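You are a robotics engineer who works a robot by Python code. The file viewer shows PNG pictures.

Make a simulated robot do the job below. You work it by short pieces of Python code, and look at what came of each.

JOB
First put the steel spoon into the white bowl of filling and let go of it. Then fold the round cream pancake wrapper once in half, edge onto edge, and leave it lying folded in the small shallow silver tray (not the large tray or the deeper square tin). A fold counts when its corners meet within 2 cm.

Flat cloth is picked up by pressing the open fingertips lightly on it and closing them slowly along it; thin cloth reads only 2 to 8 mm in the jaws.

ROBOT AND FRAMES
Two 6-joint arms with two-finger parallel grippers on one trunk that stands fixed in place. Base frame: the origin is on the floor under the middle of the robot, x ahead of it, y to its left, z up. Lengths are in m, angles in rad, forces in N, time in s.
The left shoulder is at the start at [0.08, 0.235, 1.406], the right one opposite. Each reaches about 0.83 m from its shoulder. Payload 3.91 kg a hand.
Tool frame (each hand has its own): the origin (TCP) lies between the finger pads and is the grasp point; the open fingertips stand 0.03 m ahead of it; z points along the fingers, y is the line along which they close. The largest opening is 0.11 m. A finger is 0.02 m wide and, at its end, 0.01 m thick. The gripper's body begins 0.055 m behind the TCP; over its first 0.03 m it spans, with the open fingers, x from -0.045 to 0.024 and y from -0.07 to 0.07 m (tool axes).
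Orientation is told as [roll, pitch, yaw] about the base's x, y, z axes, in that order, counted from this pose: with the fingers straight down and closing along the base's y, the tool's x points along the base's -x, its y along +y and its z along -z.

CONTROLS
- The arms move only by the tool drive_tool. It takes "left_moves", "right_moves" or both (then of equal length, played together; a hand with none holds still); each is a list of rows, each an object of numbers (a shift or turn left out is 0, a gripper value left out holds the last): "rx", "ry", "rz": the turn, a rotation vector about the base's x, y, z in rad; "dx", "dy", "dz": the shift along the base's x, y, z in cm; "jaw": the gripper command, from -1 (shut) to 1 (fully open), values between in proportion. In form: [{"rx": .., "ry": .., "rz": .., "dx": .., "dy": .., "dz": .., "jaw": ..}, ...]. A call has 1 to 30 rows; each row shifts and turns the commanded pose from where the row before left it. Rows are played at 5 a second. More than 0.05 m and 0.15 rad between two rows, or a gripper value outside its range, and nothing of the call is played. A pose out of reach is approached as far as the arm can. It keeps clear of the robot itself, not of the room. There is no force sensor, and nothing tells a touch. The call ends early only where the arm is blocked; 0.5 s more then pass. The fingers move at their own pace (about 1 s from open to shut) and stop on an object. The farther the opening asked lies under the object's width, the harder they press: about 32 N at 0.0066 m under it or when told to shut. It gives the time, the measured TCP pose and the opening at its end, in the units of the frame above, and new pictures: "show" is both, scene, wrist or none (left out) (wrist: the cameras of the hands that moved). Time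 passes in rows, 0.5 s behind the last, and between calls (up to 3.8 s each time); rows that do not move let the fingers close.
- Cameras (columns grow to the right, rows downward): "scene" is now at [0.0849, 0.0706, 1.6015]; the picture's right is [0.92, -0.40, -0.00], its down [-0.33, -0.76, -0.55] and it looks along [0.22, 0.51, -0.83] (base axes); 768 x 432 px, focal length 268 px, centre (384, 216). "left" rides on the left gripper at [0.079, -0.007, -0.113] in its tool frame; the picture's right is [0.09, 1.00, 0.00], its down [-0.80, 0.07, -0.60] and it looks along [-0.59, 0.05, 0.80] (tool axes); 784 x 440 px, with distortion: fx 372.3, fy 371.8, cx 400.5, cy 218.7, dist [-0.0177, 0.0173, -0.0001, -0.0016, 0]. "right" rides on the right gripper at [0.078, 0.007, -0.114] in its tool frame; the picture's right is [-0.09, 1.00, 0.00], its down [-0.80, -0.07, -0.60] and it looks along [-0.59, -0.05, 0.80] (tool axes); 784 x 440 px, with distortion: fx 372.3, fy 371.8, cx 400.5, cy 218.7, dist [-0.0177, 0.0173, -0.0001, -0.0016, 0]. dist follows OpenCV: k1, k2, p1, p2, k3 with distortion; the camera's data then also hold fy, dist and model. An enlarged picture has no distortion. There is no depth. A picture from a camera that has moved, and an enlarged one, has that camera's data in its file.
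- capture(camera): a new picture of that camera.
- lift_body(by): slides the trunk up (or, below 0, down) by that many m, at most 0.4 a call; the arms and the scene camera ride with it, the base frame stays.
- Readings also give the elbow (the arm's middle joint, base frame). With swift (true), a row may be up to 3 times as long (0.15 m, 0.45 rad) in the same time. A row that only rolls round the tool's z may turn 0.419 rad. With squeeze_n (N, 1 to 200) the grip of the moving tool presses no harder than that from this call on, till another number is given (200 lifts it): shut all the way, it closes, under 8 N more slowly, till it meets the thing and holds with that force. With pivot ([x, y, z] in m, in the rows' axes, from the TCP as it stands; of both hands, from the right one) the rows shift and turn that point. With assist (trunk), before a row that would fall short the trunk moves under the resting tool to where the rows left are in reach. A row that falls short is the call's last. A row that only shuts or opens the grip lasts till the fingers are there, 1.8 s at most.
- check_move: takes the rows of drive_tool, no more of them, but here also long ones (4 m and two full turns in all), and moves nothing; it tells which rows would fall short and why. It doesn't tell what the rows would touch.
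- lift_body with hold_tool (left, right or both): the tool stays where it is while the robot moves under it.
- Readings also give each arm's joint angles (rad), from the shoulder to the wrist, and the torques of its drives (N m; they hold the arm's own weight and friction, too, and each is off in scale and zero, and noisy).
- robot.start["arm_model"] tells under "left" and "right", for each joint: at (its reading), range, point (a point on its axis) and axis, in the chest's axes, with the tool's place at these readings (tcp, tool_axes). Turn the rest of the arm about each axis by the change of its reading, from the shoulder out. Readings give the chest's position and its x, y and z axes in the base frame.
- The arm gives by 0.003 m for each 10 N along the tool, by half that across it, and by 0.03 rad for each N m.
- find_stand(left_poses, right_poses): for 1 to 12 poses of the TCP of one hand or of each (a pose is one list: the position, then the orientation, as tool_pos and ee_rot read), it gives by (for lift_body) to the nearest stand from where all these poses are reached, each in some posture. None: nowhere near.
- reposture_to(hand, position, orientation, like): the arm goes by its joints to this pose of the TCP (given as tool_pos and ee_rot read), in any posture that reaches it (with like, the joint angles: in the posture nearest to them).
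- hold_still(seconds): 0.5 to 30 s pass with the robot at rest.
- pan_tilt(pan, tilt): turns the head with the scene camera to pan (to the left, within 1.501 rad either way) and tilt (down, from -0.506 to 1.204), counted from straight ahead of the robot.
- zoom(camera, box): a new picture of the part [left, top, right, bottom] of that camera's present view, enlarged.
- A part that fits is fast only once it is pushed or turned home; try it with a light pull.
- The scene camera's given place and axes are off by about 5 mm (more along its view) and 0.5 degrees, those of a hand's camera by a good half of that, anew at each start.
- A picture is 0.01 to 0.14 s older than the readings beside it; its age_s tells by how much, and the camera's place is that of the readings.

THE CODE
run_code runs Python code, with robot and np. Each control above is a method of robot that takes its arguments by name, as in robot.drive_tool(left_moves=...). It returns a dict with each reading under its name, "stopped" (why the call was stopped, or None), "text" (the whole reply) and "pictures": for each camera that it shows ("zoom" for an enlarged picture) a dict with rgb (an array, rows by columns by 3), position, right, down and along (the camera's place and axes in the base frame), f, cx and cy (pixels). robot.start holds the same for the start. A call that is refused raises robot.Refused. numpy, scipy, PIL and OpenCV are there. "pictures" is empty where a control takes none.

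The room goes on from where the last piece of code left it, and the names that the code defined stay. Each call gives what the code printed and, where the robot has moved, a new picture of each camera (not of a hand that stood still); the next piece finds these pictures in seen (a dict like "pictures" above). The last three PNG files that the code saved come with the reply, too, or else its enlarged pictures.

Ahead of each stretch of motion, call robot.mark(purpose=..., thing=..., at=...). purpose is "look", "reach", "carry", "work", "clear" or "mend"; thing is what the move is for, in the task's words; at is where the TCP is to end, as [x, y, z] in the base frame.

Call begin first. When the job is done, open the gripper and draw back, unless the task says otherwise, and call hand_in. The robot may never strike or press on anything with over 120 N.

Request:
begin()

```text
The code runs in /workdir/runs/start0.
clock: 0.0
left_tool_pos: [0.386, 0.4321, 0.9824]
left_ee_rot: [-0.003, 0.002, -0.001]
left_gripper_width: 0.11
left_joint angles: [-0.012, 0.705, 0.0, 1.819, 0.717, -1.744, 0.159]
left_joint torques: [6.52, 10.35, 0.64, 3.48, 0.03, -0.14, 0.03]
left_elbow: [0.095, 0.4623, 1.1406]
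right_tool_pos: [0.5991, 0.0435, 1.151]
right_ee_rot: [0.001, 0.002, -0.001]
right_gripper_width: 0.11
right_joint angles: [1.014, -0.339, 0.0, 1.058, -0.087, -2.025, 0.454]
right_joint torques: [17.75, -2.67, 1.28, 5.07, -0.28, -0.02, -0.03]
right_elbow: [0.3532, -0.0775, 1.2328]
trunk travel left (down, up): [-0.901, 0.039]
chest position: [0.0057, 0.0028, 1.4067]
chest axes: [[1.0, 0.0, -0.0038], [0.0, 1.0, -0.0023], [0.0038, 0.0023, 1.0]]
head pan, tilt: [1.164, 0.981]
at 0 s; pictures: scene, right, left
```

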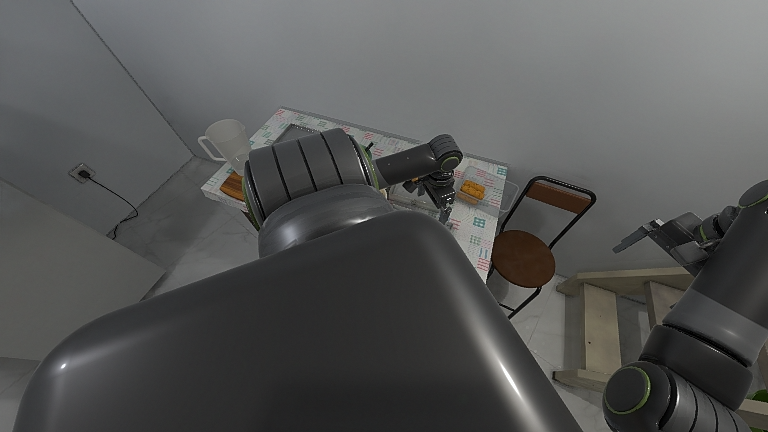

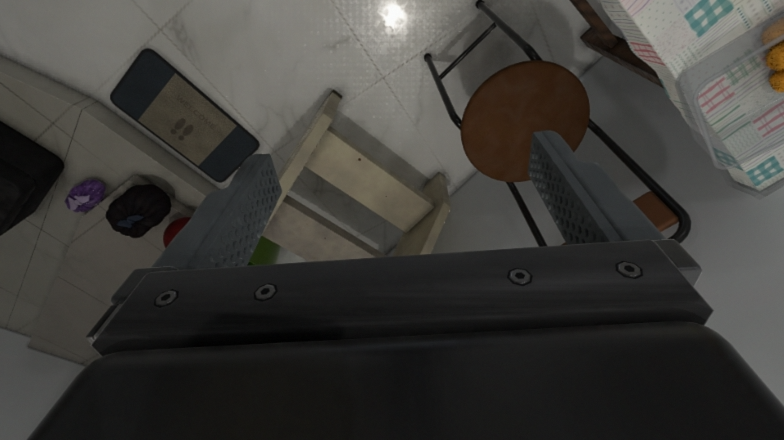

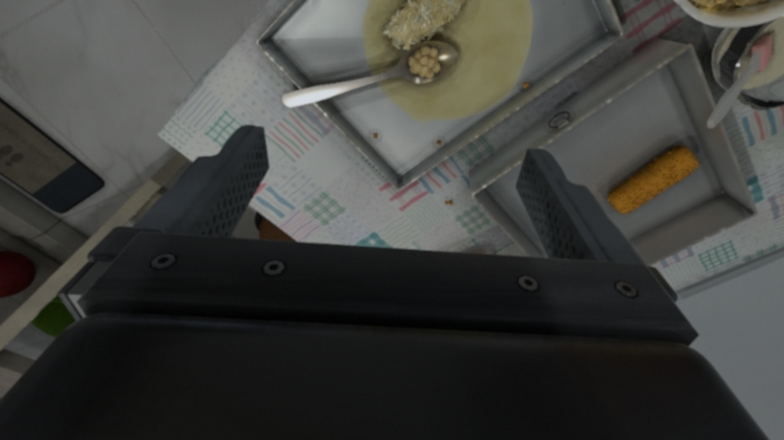

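```python
import numpy as np, json
from PIL import Image
s=robot.start
print(s.keys())
print(s['text'] if 'text' in s else '')
for k,p in s['pictures'].items():
    print(k,{kk:(vv if kk!='rgb' else vv.shape) for kk,vv in p.items()})
print(json.dumps(s['arm_model'],default=str)[:4000])
z=robot.zoom(camera='scene',box=[180,80,540,300])
Image.fromarray(z['pictures']['zoom']['rgb']).save('z1.png')
z=robot.capture(camera='left')
Image.fromarray(z['pictures']['left']['rgb']).resize((1568,880),Image.LANCZOS).save('z2.png')
```

```text
dict_keys(['stopped', 'text', 'clock', 'left_tool_pos', 'left_ee_rot', 'left_gripper_width', 'left_joint angles', 'left_joint torques', 'left_elbow', 'right_tool_pos', 'right_ee_rot', 'right_gripper_width', 'right_joint angles', 'right_joint torques', 'right_elbow', 'trunk travel left (down, up)', 'chest position', 'chest axes', 'head pan, tilt', 'pictures', 'arm_model'])
clock: 0.0
left_tool_pos: [0.386, 0.4321, 0.9824]
left_ee_rot: [-0.003, 0.002, -0.001]
left_gripper_width: 0.11
left_joint angles: [-0.012, 0.705, 0.0, 1.819, 0.717, -1.744, 0.159]
left_joint torques: [6.52, 10.35, 0.64, 3.48, 0.03, -0.14, 0.03]
left_elbow: [0.095, 0.4623, 1.1406]
right_tool_pos: [0.5991, 0.0435, 1.151]
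right_ee_rot: [0.001, 0.002, -0.001]
right_gripper_width: 0.11
right_joint angles: [1.014, -0.339, 0.0, 1.058, -0.087, -2.025, 0.454]
right_joint torques: [17.75, -2.67, 1.28, 5.07, -0.28, -0.02, -0.03]
right_elbow: [0.3532, -0.0775, 1.2328]
trunk travel left (down, up): [-0.901, 0.039]
chest position: [0.0057, 0.0028, 1.4067]
chest axes: [[1.0, 0.0, -0.0038], [0.0, 1.0, -0.0023], [0.0038, 0.0023, 1.0]]
head pan, tilt: [1.164, 0.981]
scene {'position': array([0.0849, 0.0706, 1.6015]), 'right': array([ 0.9182, -0.396 , -0.0025]), 'down': array([-0.3313, -0.7646, -0.5529]), 'along': array([ 0.217 ,  0.5085, -0.8332]), 'f': 268.0, 'cx': 384.0, 'cy': 216.0, 'age_s': 0.036, 'rgb': (432, 768, 3)}
right {'position': array([0.5196, 0.0519, 1.2637]), 'right': array([ 8.96e-02,  9.96e-01, -5.00e-04]), 'down': array([ 0.801 , -0.0717,  0.5944]), 'along': array([ 0.592 , -0.0536, -0.8042]), 'f': 372.3, 'cx': 400.5, 'cy': 218.7, 'fy': 371.8, 'dist': array([-0.0177,  0.0173, -0.0001, -0.0016,  0.    ]), 'model': 'radial', 'age_s': 0.039, 'rgb': (440, 784, 3)}
left {'position': array([0.3064, 0.4258, 1.0961]), 'right': array([-0.087 ,  0.9962, -0.0021]), 'down': array([0.802 , 0.0713, 0.5931]), 'along': array([ 0.591 ,  0.05  , -0.8051]), 'f': 372.3, 'cx': 400.5, 'cy': 218.7, 'fy': 371.8, 'dist': array([-0.0177,  0.0173, -0.0001, -0.0016,  0.    ]), 'model': 'radial', 'age_s': 0.033, 'rgb': (440, 784, 3)}
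{"left": {"at": [-0.01257, 0.70564, 0.0, 1.81793, 0.71716, -1.74358, 0.1583], "range": [[-1.15192, 2.96706], [-0.40143, 2.56563], [0.0, 0.0], [0.03491, 2.51327], [-2.86234, 2.86234], [-2.00713, 2.00713], [-3.00197, 3.00197]], "point": [[0.0747, 0.1617, 0.0009], [0.0745, 0.2317, 0.001], [0.0736, 0.3, -0.0787], [0.0915, 0.4593, -0.265], [0.1864, 0.4575, -0.2633], [0.378, 0.4267, -0.2283], [0.3784, 0.4269, -0.2833]], "axis": [[0.0009, -0.9683, -0.2497], [1.0, 0.0031, -0.0084], [0.0, 0.0, 0.0], [-0.0031, -0.7597, -0.6502], [-0.9716, 0.156, -0.1777], [-0.1578, -0.9875, -0.0045], [-0.0066, -0.0035, 1.0]], "slides": [false, false, false, false, false, false, false], "tcp": [0.3793, 0.4274, -0.4183], "tool_axes": [[-1.0, 0.0001, -0.0066], [0.0001, 1.0, 0.0035], [0.0066, 0.0035, -1.0]]}, "right": {"at": [1.01386, -0.33824, 0.0, 1.05802, -0.08709, -2.02371, 0.45448], "range": [[-1.15192, 2.96706], [-0.40143, 2.56563], [0.0, 0.0], [0.03491, 2.51327], [-2.86234, 2.86234], [-2.00713, 2.00713], [-3.00197, 3.00197]], "point": [[0.0747, -0.1683, 0.0001], [0.0894, -0.2363, 0.0079], [0.1638, -0.1911, -0.0509], [0.3478, -0.0816, -0.1715], [0.4297, -0.0397, -0.1481], [0.5886, 0.0376, -0.0605], [0.5889, 0.0379, -0.1155]], "axis": [[-0.0009, -0.9695, 0.2451], [-0.5254, -0.2081, -0.825], [0.0, 0.0, 0.0], [0.4713, -0.8785, -0.0786], [0.8054, 0.3923, 0.4444], [0.4382, -0.8989, -0.0007], [0.0065, 0.0039, -1.0]], "slides": [false, false, false, false, false, false, false], "tcp": [0.5898, 0.0384, -0.2505], "tool_axes": [[-1.0, 0.0008, -0.0065], [0.0008, 1.0, 0.0039], [0.0065, 0.0039, -1.0]]}}
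at 0 s; pictures: z1.png, z2.png
```

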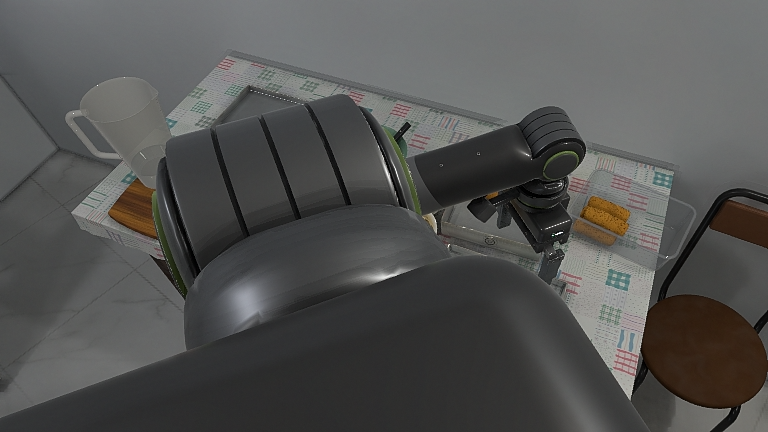

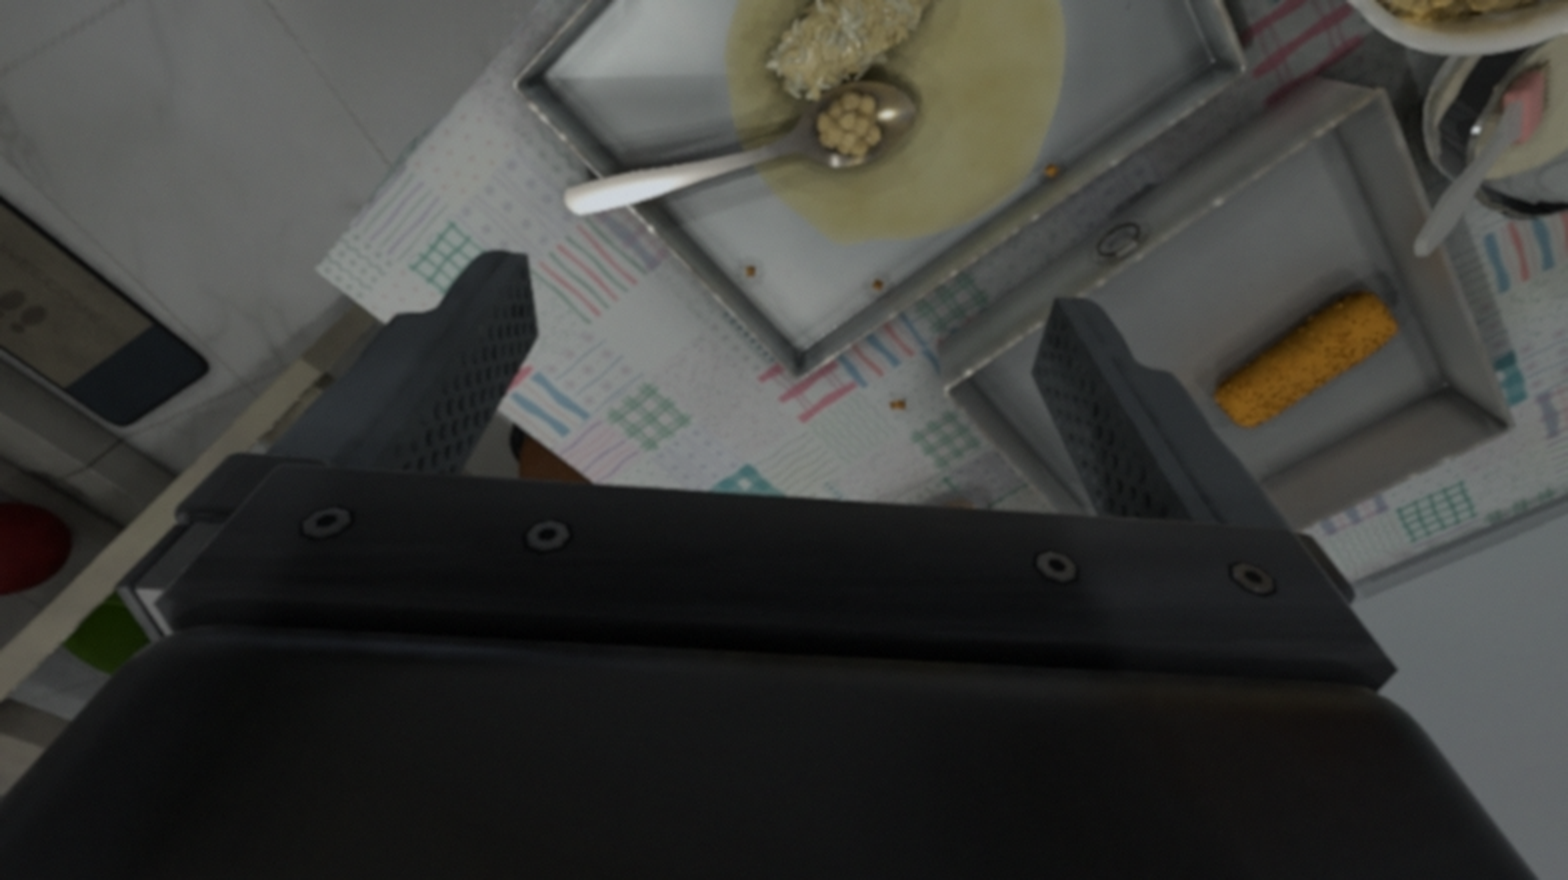

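```python
import cv2
from scipy.spatial.transform import Rotation as Rot
def ray(p,u,v):
    if 'dist' in p and p.get('dist') is not None:
        K=np.array([[p['f'],0,p['cx']],[0,p.get('fy',p['f']),p['cy']],[0,0,1]])
        x,y=cv2.undistortPoints(np.array([[[u,v]]],float),K,np.array(p['dist'],float))[0,0]
    else:
        x=(u-p['cx'])/p['f']; y=(v-p['cy'])/p.get('fy',p['f'])
    d=np.array(p['along'])+x*np.array(p['right'])+y*np.array(p['down'])
    return np.array(p['position'],float),d/np.linalg.norm(d)
def onz(p,u,v,z):
    o,d=ray(p,u,v); return o+d*(z-o[2])/d[2]
def tri(*obs):
    A=np.zeros((3,3));b=np.zeros(3);R=[]
    for p,u,v in obs:
        o,d=ray(p,u,v);M=np.eye(3)-np.outer(d,d);A+=M;b+=M@o;R.append((o,M))
    X=np.linalg.solve(A,b)
    return X,[round(float(np.linalg.norm(M@(X-o))),4) for o,M in R]
def proj(p,X):
    X=np.atleast_2d(X)-np.array(p['position'])
    c=np.stack([X@p['right'],X@p['down'],X@p['along']],1)
    K=np.array([[p['f'],0,p['cx']],[0,p.get('fy',p['f']),p['cy']],[0,0,1]])
    d=np.array(p['dist'],float) if p.get('dist') is not None else np.zeros(5)
    return cv2.projectPoints(c,np.zeros(3),np.zeros(3),K,d)[0][:,0]
def save(p,name,scale=1,gain=1):
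    im=np.clip(p['rgb'].astype(float)*gain,0,255).astype(np.uint8)
    im=Image.fromarray(im)
    if scale!=1: im=im.resize((int(im.width*scale),int(im.height*scale)),Image.LANCZOS)
    im.save(name)
np.set_printoptions(precision=4,suppress=True)
S0=s['pictures']
zl1=robot.zoom(camera='left',box=[250,0,570,180])['pictures']['zoom']
zl2=robot.zoom(camera='left',box=[544,0,784,135])['pictures']['zoom']
zs1=robot.zoom(camera='scene',box=[370,140,530,290])['pictures']['zoom']
save(zl1,'a.png',1.5,1.4);save(zl2,'b.png',1.5,1.4);save(zs1,'c.png',2,1.3)
for z in (zl1,zl2,zs1): print({k:(v if k!='rgb' else v.shape) for k,v in z.items()})
```

```text
{'position': array([0.3064, 0.4258, 1.0961]), 'right': array([-0.087 ,  0.9962, -0.0021]), 'down': array([0.802 , 0.0713, 0.5931]), 'along': array([ 0.591 ,  0.05  , -0.8051]), 'f': 907.9, 'cx': 367.4, 'cy': 537.5, 'age_s': 0.033, 'rgb': (443, 784, 3)}
{'position': array([0.3064, 0.4258, 1.0961]), 'right': array([-0.087 ,  0.9962, -0.0021]), 'down': array([0.802 , 0.0713, 0.5931]), 'along': array([ 0.591 ,  0.05  , -0.8051]), 'f': 1210.9, 'cx': -468.2, 'cy': 716.1, 'age_s': 0.033, 'rgb': (443, 784, 3)}
{'position': array([0.0849, 0.0706, 1.6015]), 'right': array([ 0.9182, -0.396 , -0.0025]), 'down': array([-0.3313, -0.7646, -0.5529]), 'along': array([ 0.217 ,  0.5085, -0.8332]), 'f': 771.9, 'cx': 193.9, 'cy': 218.9, 'age_s': 0.036, 'rgb': (432, 768, 3)}
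at 0 s; pictures: a.png, b.png, c.png
```

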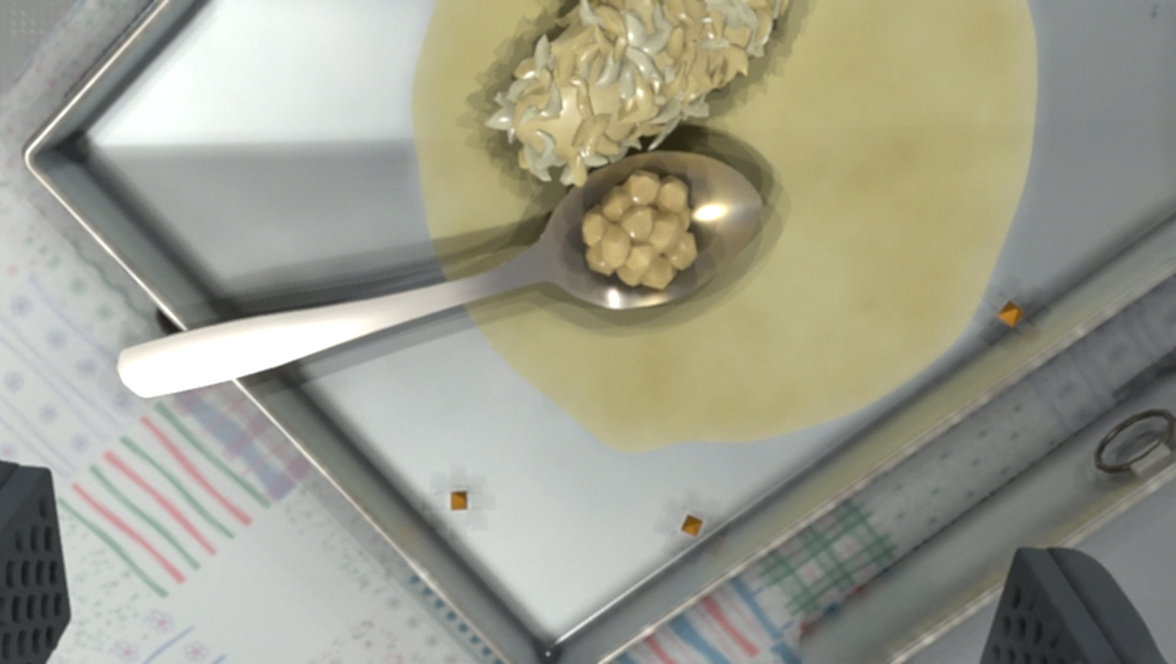

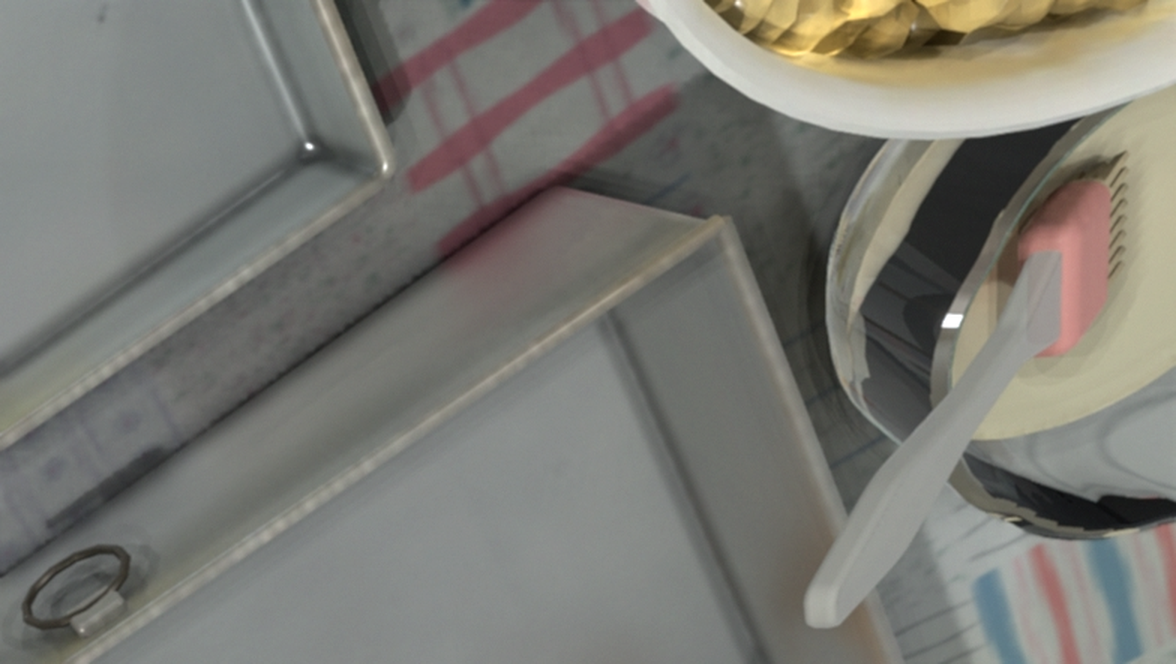

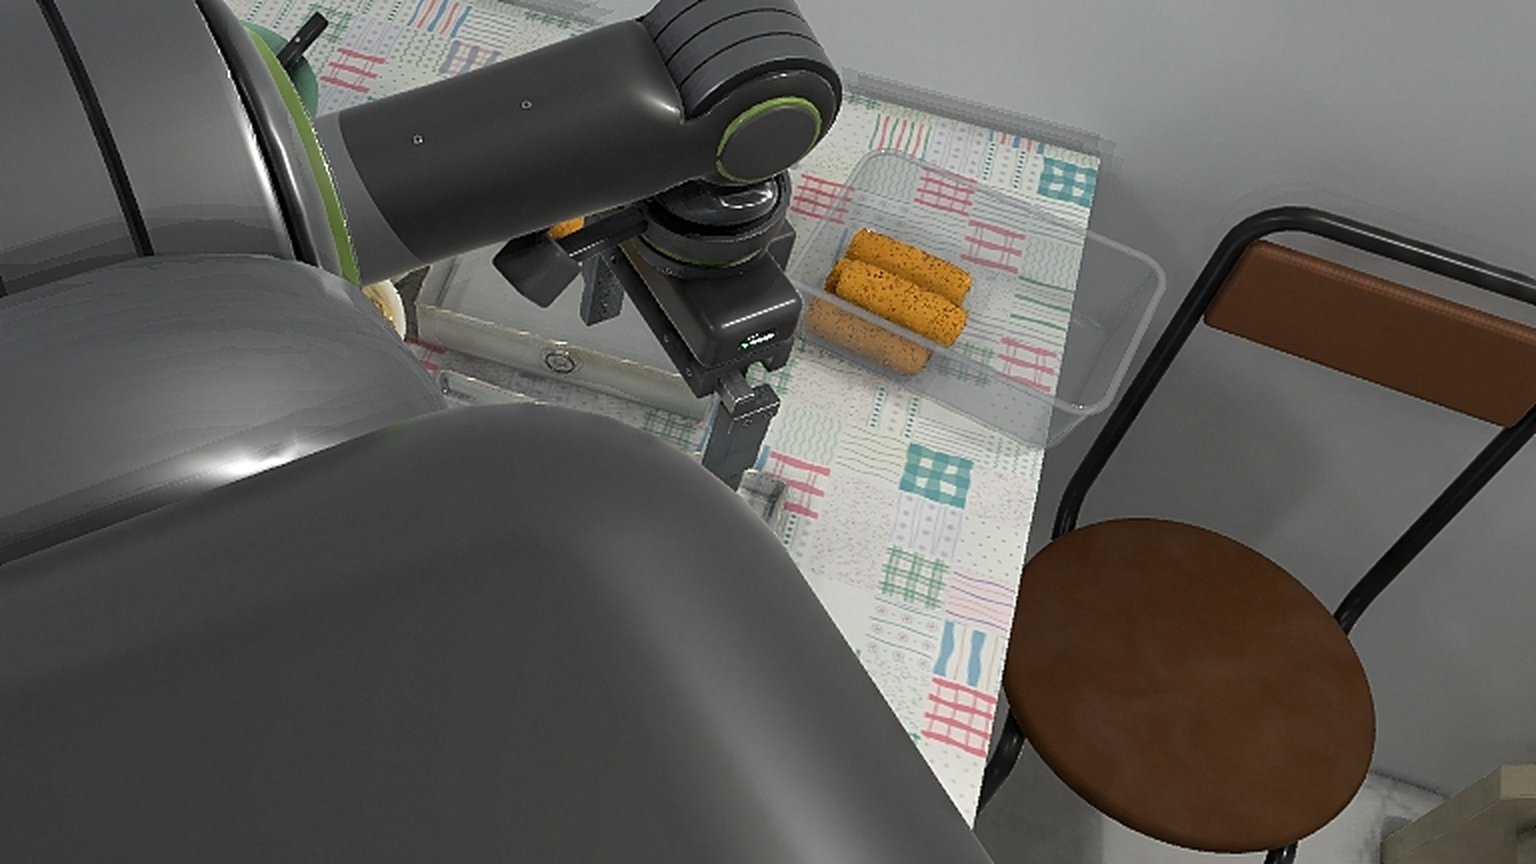

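```python
L0=S0['left'];R0=S0['right'];C0=S0['scene']
for name,a,b in [('green',(324.5,208),(913/2,578/2)),('blue',(274,201),(962/2,654/2)),('ring',(559,120),(559/2,360/2)),('tincorner',(691,45.5),(418/2,304/2))]:
    print(name,tri((L0,*a),(zs1,*b)))
zl3=robot.zoom(camera='left',box=[140,80,460,260])['pictures']['zoom']
zr1=robot.zoom(camera='right',box=[504,0,784,220])['pictures']['zoom']
zs2=robot.zoom(camera='scene',box=[440,200,520,290])['pictures']['zoom']
save(zl3,'a.png',1.5,1.4);save(zr1,'b.png',1.5,1.4);save(zs2,'c.png',2,1.0)
```

```text
green (array([0.5592, 0.3612, 0.7507]), [0.0055, 0.0055])
blue (array([0.5547, 0.3052, 0.7522]), [0.0065, 0.0065])
ring (array([0.398 , 0.5448, 0.8435]), [0.0027, 0.0027])
tincorner (array([0.3425, 0.623 , 0.8324]), [0.0023, 0.0023])
at 0 s; pictures: a.png, b.png, c.png
```

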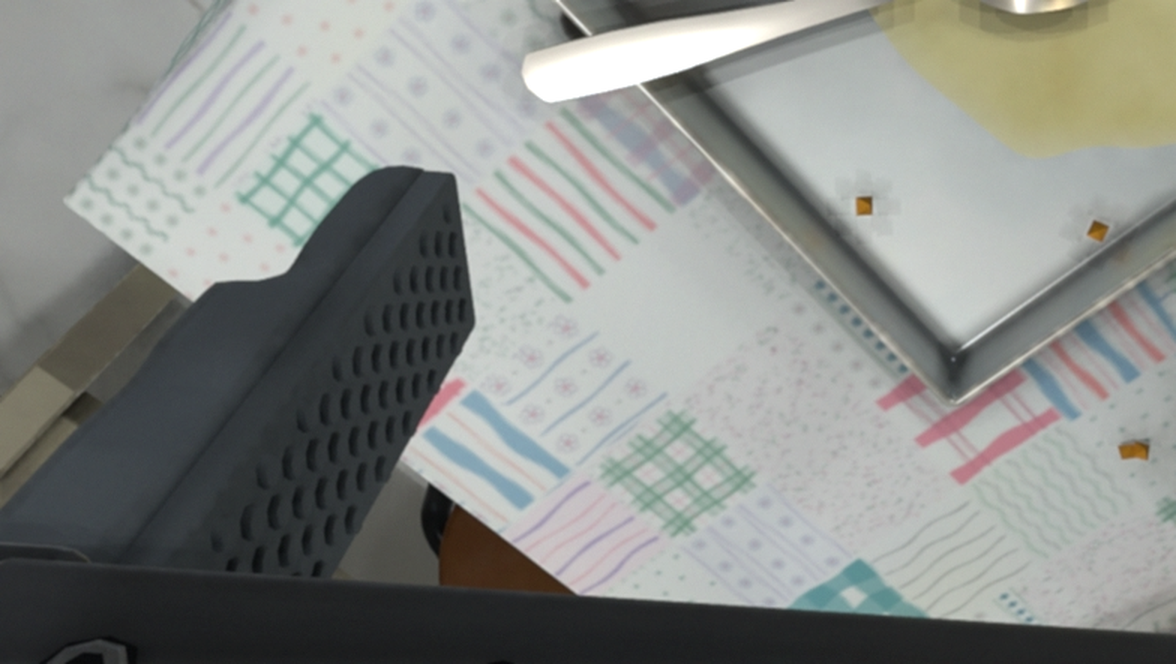

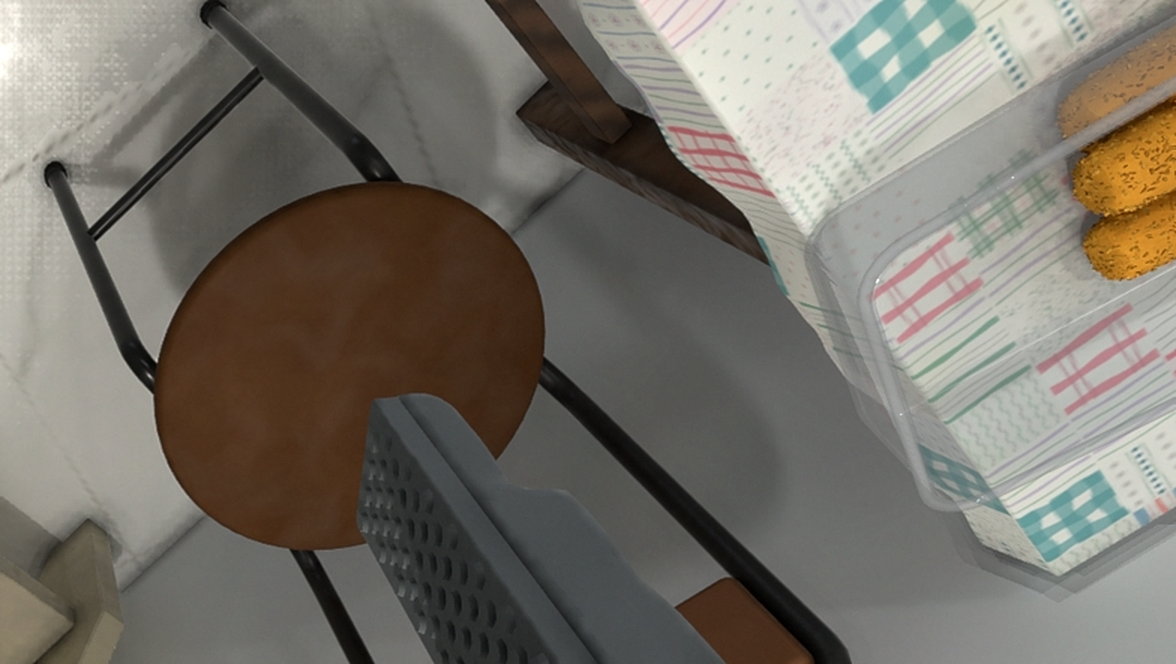

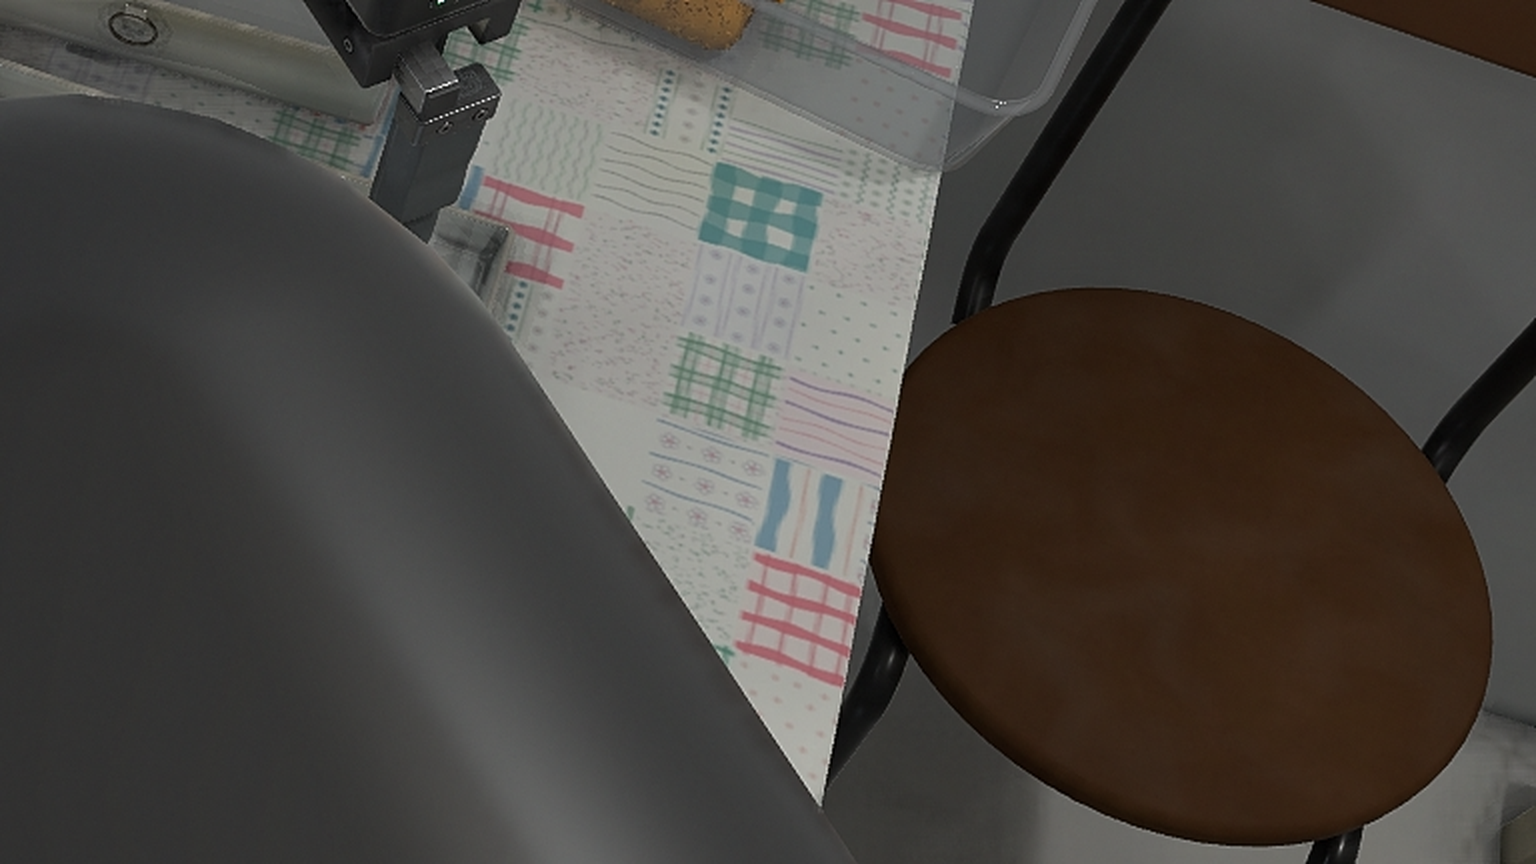

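```python
def P(p,u,v,k): return (p,u/k,v/k)
print(tri(P(zs2,823,193,2),P(zr1,874,112,1.5)))
print(tri(P(zs2,808,271,2),P(zr1,831,45,1.5)))
print(tri(P(zs2,716,163,2),P(zr1,974,28,1.5)))
print(tri(P(zs2,697,240,2),P(zl3,858,560,1.5)))
print('flowers')
for a,b in [((669,441),(600,357)),((705,486),(566,387)),((752,467),(567,442)),((654,502),(567,327))]:
    print(tri(P(zs2,*a,2),P(zl3,*b,1.5)))
print('flowers2')
for a,b in [((669,441),(635,387)),((712,455),(601,415)),((752,467),(567,442)),((661,471),(600,357)),((705,486),(566,387)),((746,499),(532,414)),((654,502),(567,327)),((697,517),(531,356))]:
    print(tri(P(zs2,*a,2),P(zl3,*b,1.5)))
print('red',tri(P(zs2,583,211,2),P(zl3,957,477,1.5)),tri(P(zs2,563,284,2),P(zl3,883,404,1.5)))
print('tray corner',tri(P(zs2,512,227,2),P(zl3,955,402,1.5)))
```

```text
(array([0.6461, 0.417 , 0.7557]), [0.0016, 0.0016])
(array([0.6185, 0.3887, 0.7582]), [0.0016, 0.0016])
(array([0.6184, 0.4473, 0.752 ]), [0.0012, 0.0012])
(array([0.5877, 0.4188, 0.7509]), [0.0049, 0.0049])
flowers
(array([0.5142, 0.3436, 0.7687]), [0.0098, 0.0098])
(array([0.5296, 0.3292, 0.7527]), [0.0053, 0.0053])
(array([0.549 , 0.3283, 0.7534]), [0.0055, 0.0055])
(array([0.5087, 0.3312, 0.7536]), [0.0051, 0.0051])
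flowers2
(array([0.5274, 0.3497, 0.7533]), [0.0053, 0.0053])
(array([0.5392, 0.3388, 0.752 ]), [0.0055, 0.0055])
(array([0.549 , 0.3283, 0.7534]), [0.0055, 0.0055])
(array([0.5173, 0.3403, 0.7545]), [0.0052, 0.0052])
(array([0.5296, 0.3292, 0.7527]), [0.0053, 0.0053])
(array([0.5397, 0.3186, 0.7533]), [0.0054, 0.0054])
(array([0.5087, 0.3312, 0.7536]), [0.0051, 0.0051])
(array([0.5197, 0.32  , 0.7531]), [0.0053, 0.0053])
red (array([0.554 , 0.448 , 0.7499]), [0.0058, 0.0058]) (array([0.5285, 0.423 , 0.7511]), [0.0056, 0.0056])
tray corner (array([0.5133, 0.4434, 0.7717]), [0.0057, 0.0057])
at 0 s; pictures: none, as the robot has not moved
```

```python
def ortho(p,z,x0,x1,y0,y1,res=0.0005,gain=1.3,grid=0.05):
    # picture: up = +x, left = +y
    xs=np.arange(x1,x0,-res);ys=np.arange(y1,y0,-res)
    X,Y=np.meshgrid(xs,ys,indexing='ij')
    pts=np.stack([X.ravel(),Y.ravel(),np.full(X.size,z)],1)
    Xc=pts-np.array(p['position'])
    zc=Xc@p['along'];a=Xc@p['right']/zc;b=Xc@p['down']/zc
    if p.get('dist') is not None:
        k1,k2,p1,p2,k3=p['dist'];r2=a*a+b*b;f=1+k1*r2+k2*r2*r2
        a,b=a*f+2*p1*a*b+p2*(r2+2*a*a),b*f+p1*(r2+2*b*b)+2*p2*a*b
    u=a*p['f']+p['cx'];v=b*p.get('fy',p['f'])+p['cy'];u[zc<=0]=-1
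    im=cv2.remap(p['rgb'],u.reshape(X.shape).astype(np.float32),v.reshape(X.shape).astype(np.float32),cv2.INTER_CUBIC)
    im=np.clip(im*float(gain),0,255).astype(np.uint8).copy()
    if grid:
        for x in np.arange(np.ceil(x0/grid)*grid,x1,grid):
            r=int(round((x1-x)/res));cv2.line(im,(0,r),(im.shape[1],r),(0,200,255),1);cv2.putText(im,'x%.2f'%x,(2,r-3),0,0.45,(255,0,0),1)
        for y in np.arange(np.ceil(y0/grid)*grid,y1,grid):
            c=int(round((y1-y)/res));cv2.line(im,(c,0),(c,im.shape[0]),(0,200,255),1);cv2.putText(im,'y%.2f'%y,(c+2,12),0,0.45,(255,0,0),1)
    return im
Image.fromarray(ortho(L0,0.755,0.25,0.7,0.15,0.85,0.0006)).save('a.png')
Image.fromarray(ortho(C0,0.755,-0.5,0.9,0.1,1.4,0.0014,1.1,0.1)).save('b.png')
for n,(u,v),z in [('tray c1',(28,157),.772),('handle end',(130,372),.78),('handle at rim',(210,355),.775),('neck',(545,260),.768),('tip',(762,212),.765),('fill end',(520,140),.765)]:
    print(n,onz(zl1,u/1.5,v/1.5,z))
print('c2',onz(zl3,955/1.5,402/1.5,.772),'c3',onz(zl2,390/1.5,172/1.5,.772))
for z in (.80,.82,.84): print('bowl rim',z,onz(zl2,640/1.5,0,z),onz(zl2,920/1.5,138/1.5,z),onz(zl2,1176/1.5,85/1.5,z))
print(tri(P(zs1,405,325,2),P(zl2,760,100,1.5)))
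```

```text
tray c1 [0.3786 0.3165 0.772 ]
handle end [0.4216 0.3365 0.78  ]
handle at rim [0.4177 0.3542 0.775 ]
neck [0.3912 0.4311 0.768 ]
tip [0.3772 0.4797 0.765 ]
fill end [0.3671 0.4235 0.765 ]
c2 [0.5065 0.4422 0.772 ] c3 [0.3477 0.6065 0.772 ]
bowl rim 0.8 [0.3198 0.6161 0.8   ] [0.333  0.6661 0.8   ] [0.3232 0.6986 0.8   ]
bowl rim 0.82 [0.3189 0.6033 0.82  ] [0.3312 0.6499 0.82  ] [0.3221 0.6802 0.82  ]
bowl rim 0.84 [0.318  0.5904 0.84  ] [0.3294 0.6336 0.84  ] [0.321  0.6618 0.84  ]
(array([0.3271, 0.6106, 0.8387]), [0.0011, 0.0011])
at 0 s; pictures: a.png, b.png
```

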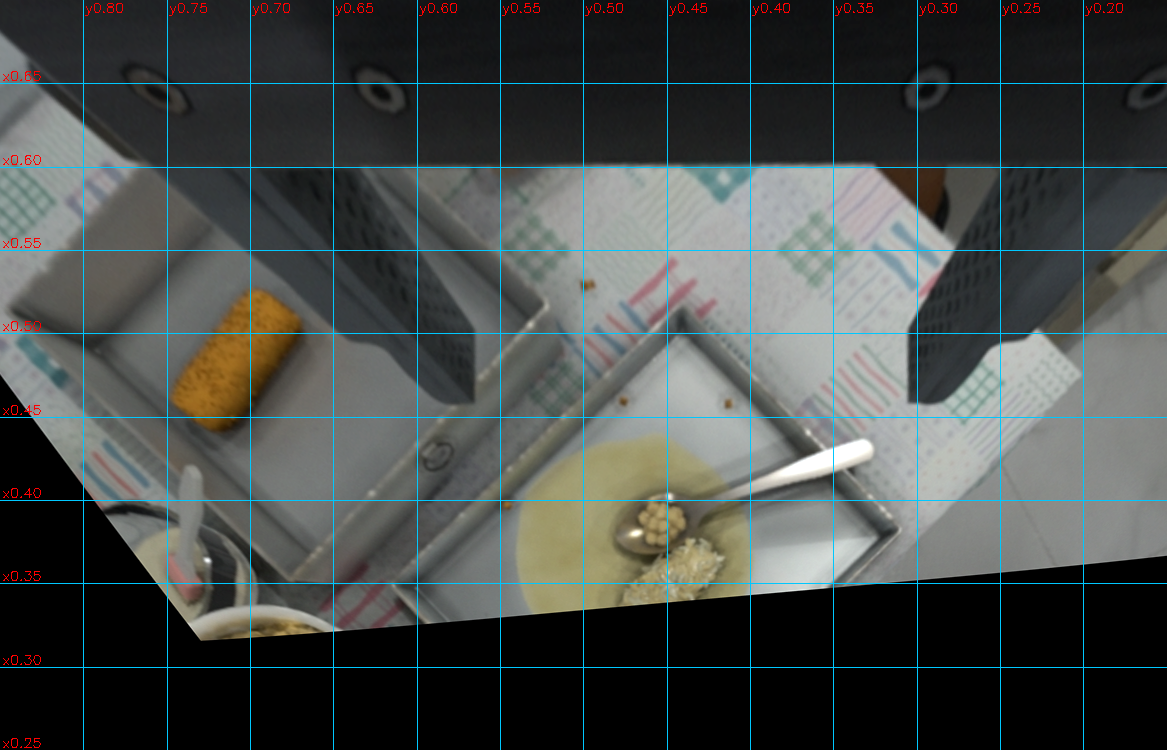

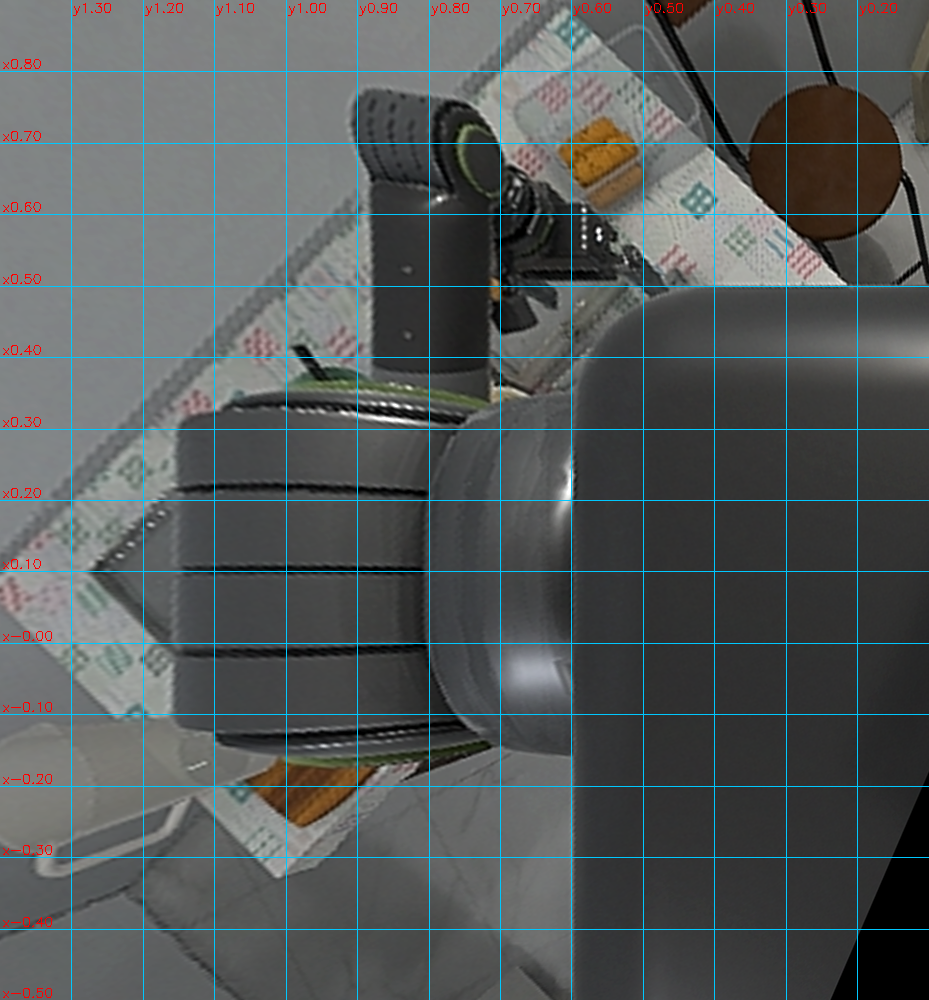

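```python
robot.mark(purpose='look',thing='small silver tray and white bowl of filling',at=[0.386,0.432,0.982])
r=robot.pan_tilt(pan=0.35,tilt=1.1)
print(r['text'])
C1=r['pictures']['scene'];print({k:(v if k!='rgb' else v.shape) for k,v in C1.items()})
uv=proj(C1,[[0.363,0.46,0.76],[0.27,0.66,0.82]]);print(uv)
c=uv.mean(0)
zs3=robot.zoom(camera='scene',box=[int(c[0]-90),int(c[1]-60),int(c[0]+110),int(c[1]+60)])['pictures']['zoom']
save(zs3,'a.png',2,1.2)
```

```text
clock: 1.5
left_tool_pos: [0.3867, 0.4313, 0.9819]
left_ee_rot: [-0.003, 0.002, -0.001]
left_gripper_width: 0.11
left_joint angles: [-0.012, 0.707, 0.0, 1.817, 0.721, -1.742, 0.157]
left_joint torques: [6.42, 10.34, 0.53, 3.63, 0.0, -0.16, 0.09]
left_elbow: [0.094, 0.4626, 1.1391]
right_tool_pos: [0.5991, 0.0434, 1.1511]
right_ee_rot: [-0.001, 0.002, -0.003]
right_gripper_width: 0.11
right_joint angles: [1.014, -0.339, 0.0, 1.058, -0.087, -2.025, 0.456]
right_joint torques: [17.55, -2.87, 1.26, 4.95, -0.27, -0.01, -0.02]
right_elbow: [0.3542, -0.0805, 1.2321]
trunk travel left (down, up): [-0.901, 0.039]
chest position: [0.0057, 0.0028, 1.4067]
chest axes: [[1.0, 0.0, -0.0038], [0.0, 1.0, -0.0023], [0.0038, 0.0023, 1.0]]
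head pan, tilt: [0.353, 1.101]
{'position': array([0.1167, 0.0261, 1.5933]), 'right': array([ 0.3457, -0.9383,  0.0009]), 'down': array([-0.8383, -0.3093, -0.4489]), 'along': array([ 0.4215,  0.1545, -0.8936]), 'f': 268.0, 'cx': 384.0, 'cy': 216.0, 'age_s': 0.049, 'rgb': (432, 768, 3)}
[[289.5235 225.7745]
 [213.6728 223.0825]]
at 2 s; pictures: scene, a.png
```

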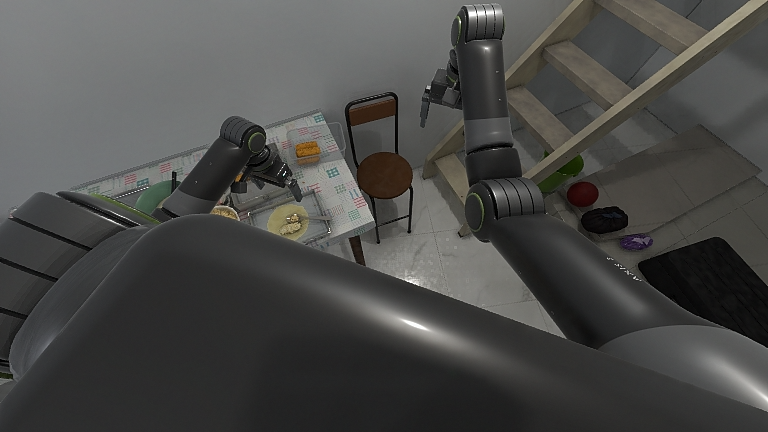

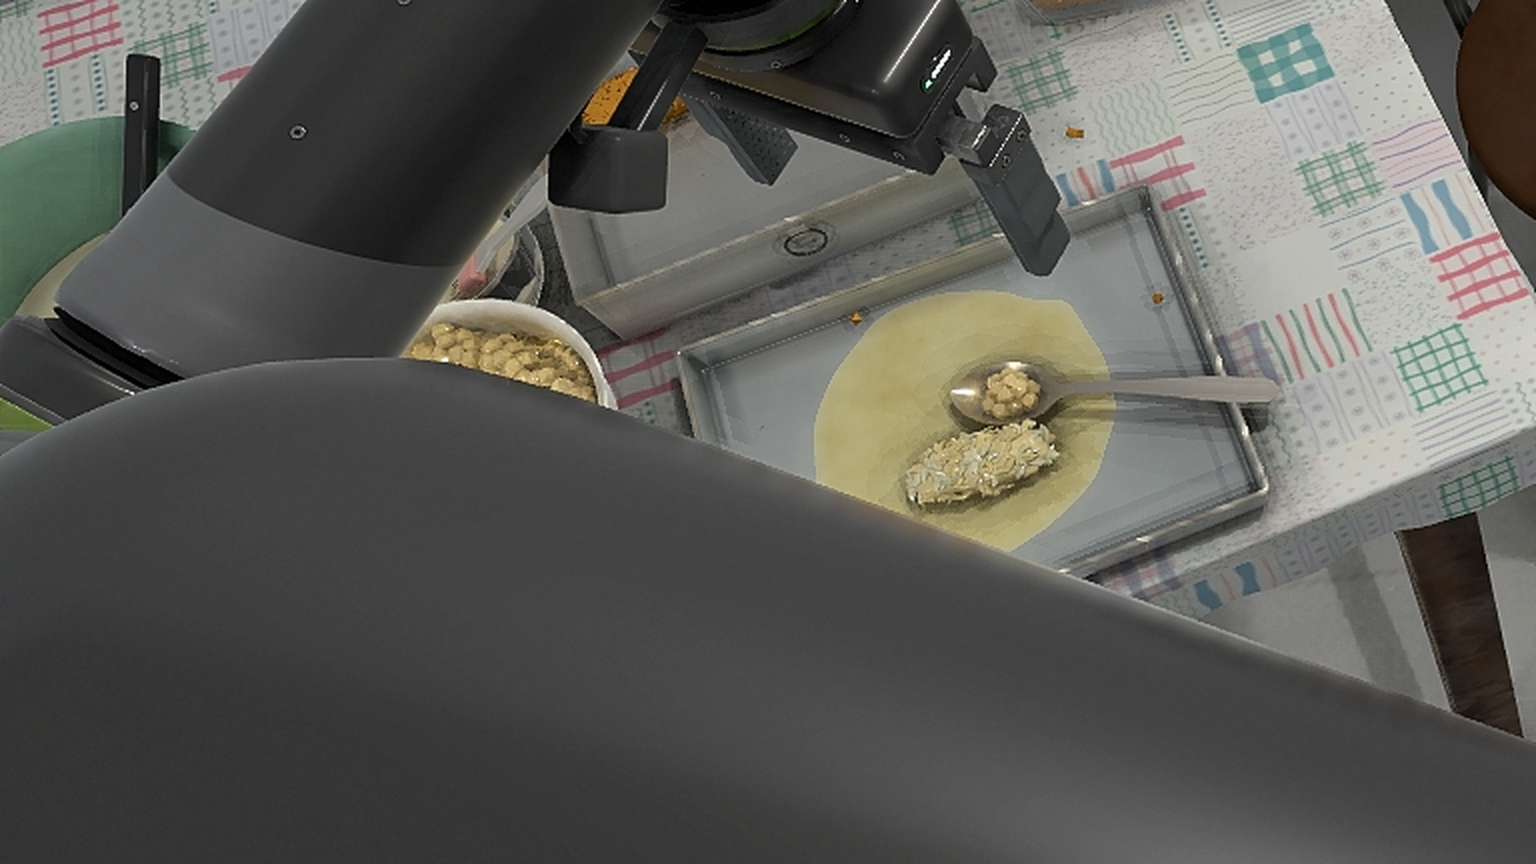

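```python
zs4=robot.zoom(camera='scene',box=[255,185,345,250])['pictures']['zoom']
zs5=robot.zoom(camera='scene',box=[195,185,265,230])['pictures']['zoom']
save(zs4,'a.png',2,1.2);save(zs5,'b.png',2,1.2)
Image.fromarray(ortho(zs3,0.755,0.2,0.6,0.2,0.85,0.0005,1.2)).save('c.png')
for n,a,b in [('c1',(1268,490),(28,157)),('crumb1',(1158,298),(459,501)),('crumb2',(856,318),(1010,314)),('tip',(947,393),(762,212)),('hend',(1280,390),(122,372)),('balls',(1011,393),(640,228))]:
    print(n,tri(P(zs3,*a,2),P(zl1,*b,1.5)))
print('c2',tri(P(zs3,1146,184,2),P(zl3,955,402,1.5)))
print('c3',tri(P(zs3,678,351,2),P(zl2,390,172,1.5)))
print('tin',tri(P(zs3,578,302,2),P(zl2,722,220,1.5)))
print('tin low',tri(P(zs3,622,341,2),P(zl2,558,186,1.5)))
print('flower',tri(P(zs3,1367,248,2),P(zl3,566,387,1.5)))
```

```text
c1 (array([0.3827, 0.3152, 0.7709]), [0.0038, 0.0038])
crumb1 (array([0.4612, 0.4139, 0.758 ]), [0.0041, 0.0041])
crumb2 (array([0.3946, 0.5378, 0.7766]), [0.0031, 0.0031])
tip (array([0.3767, 0.4778, 0.7742]), [0.0015, 0.0015])
hend (array([0.4302, 0.3314, 0.771 ]), [0.0048, 0.0048])
balls (array([0.3855, 0.451 , 0.7716]), [0.004, 0.004])
c2 (array([0.5136, 0.4434, 0.7682]), [0.0042, 0.0042])
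c3 (array([0.3436, 0.5863, 0.8072]), [0.0006, 0.0006])
tin (array([0.3406, 0.6166, 0.8391]), [0.0016, 0.0016])
tin low (array([0.3443, 0.6231, 0.7917]), [0.0012, 0.0012])
flower (array([0.5259, 0.3299, 0.7544]), [0.0031, 0.0031])
at 2 s; pictures: a.png, b.png, c.png
```

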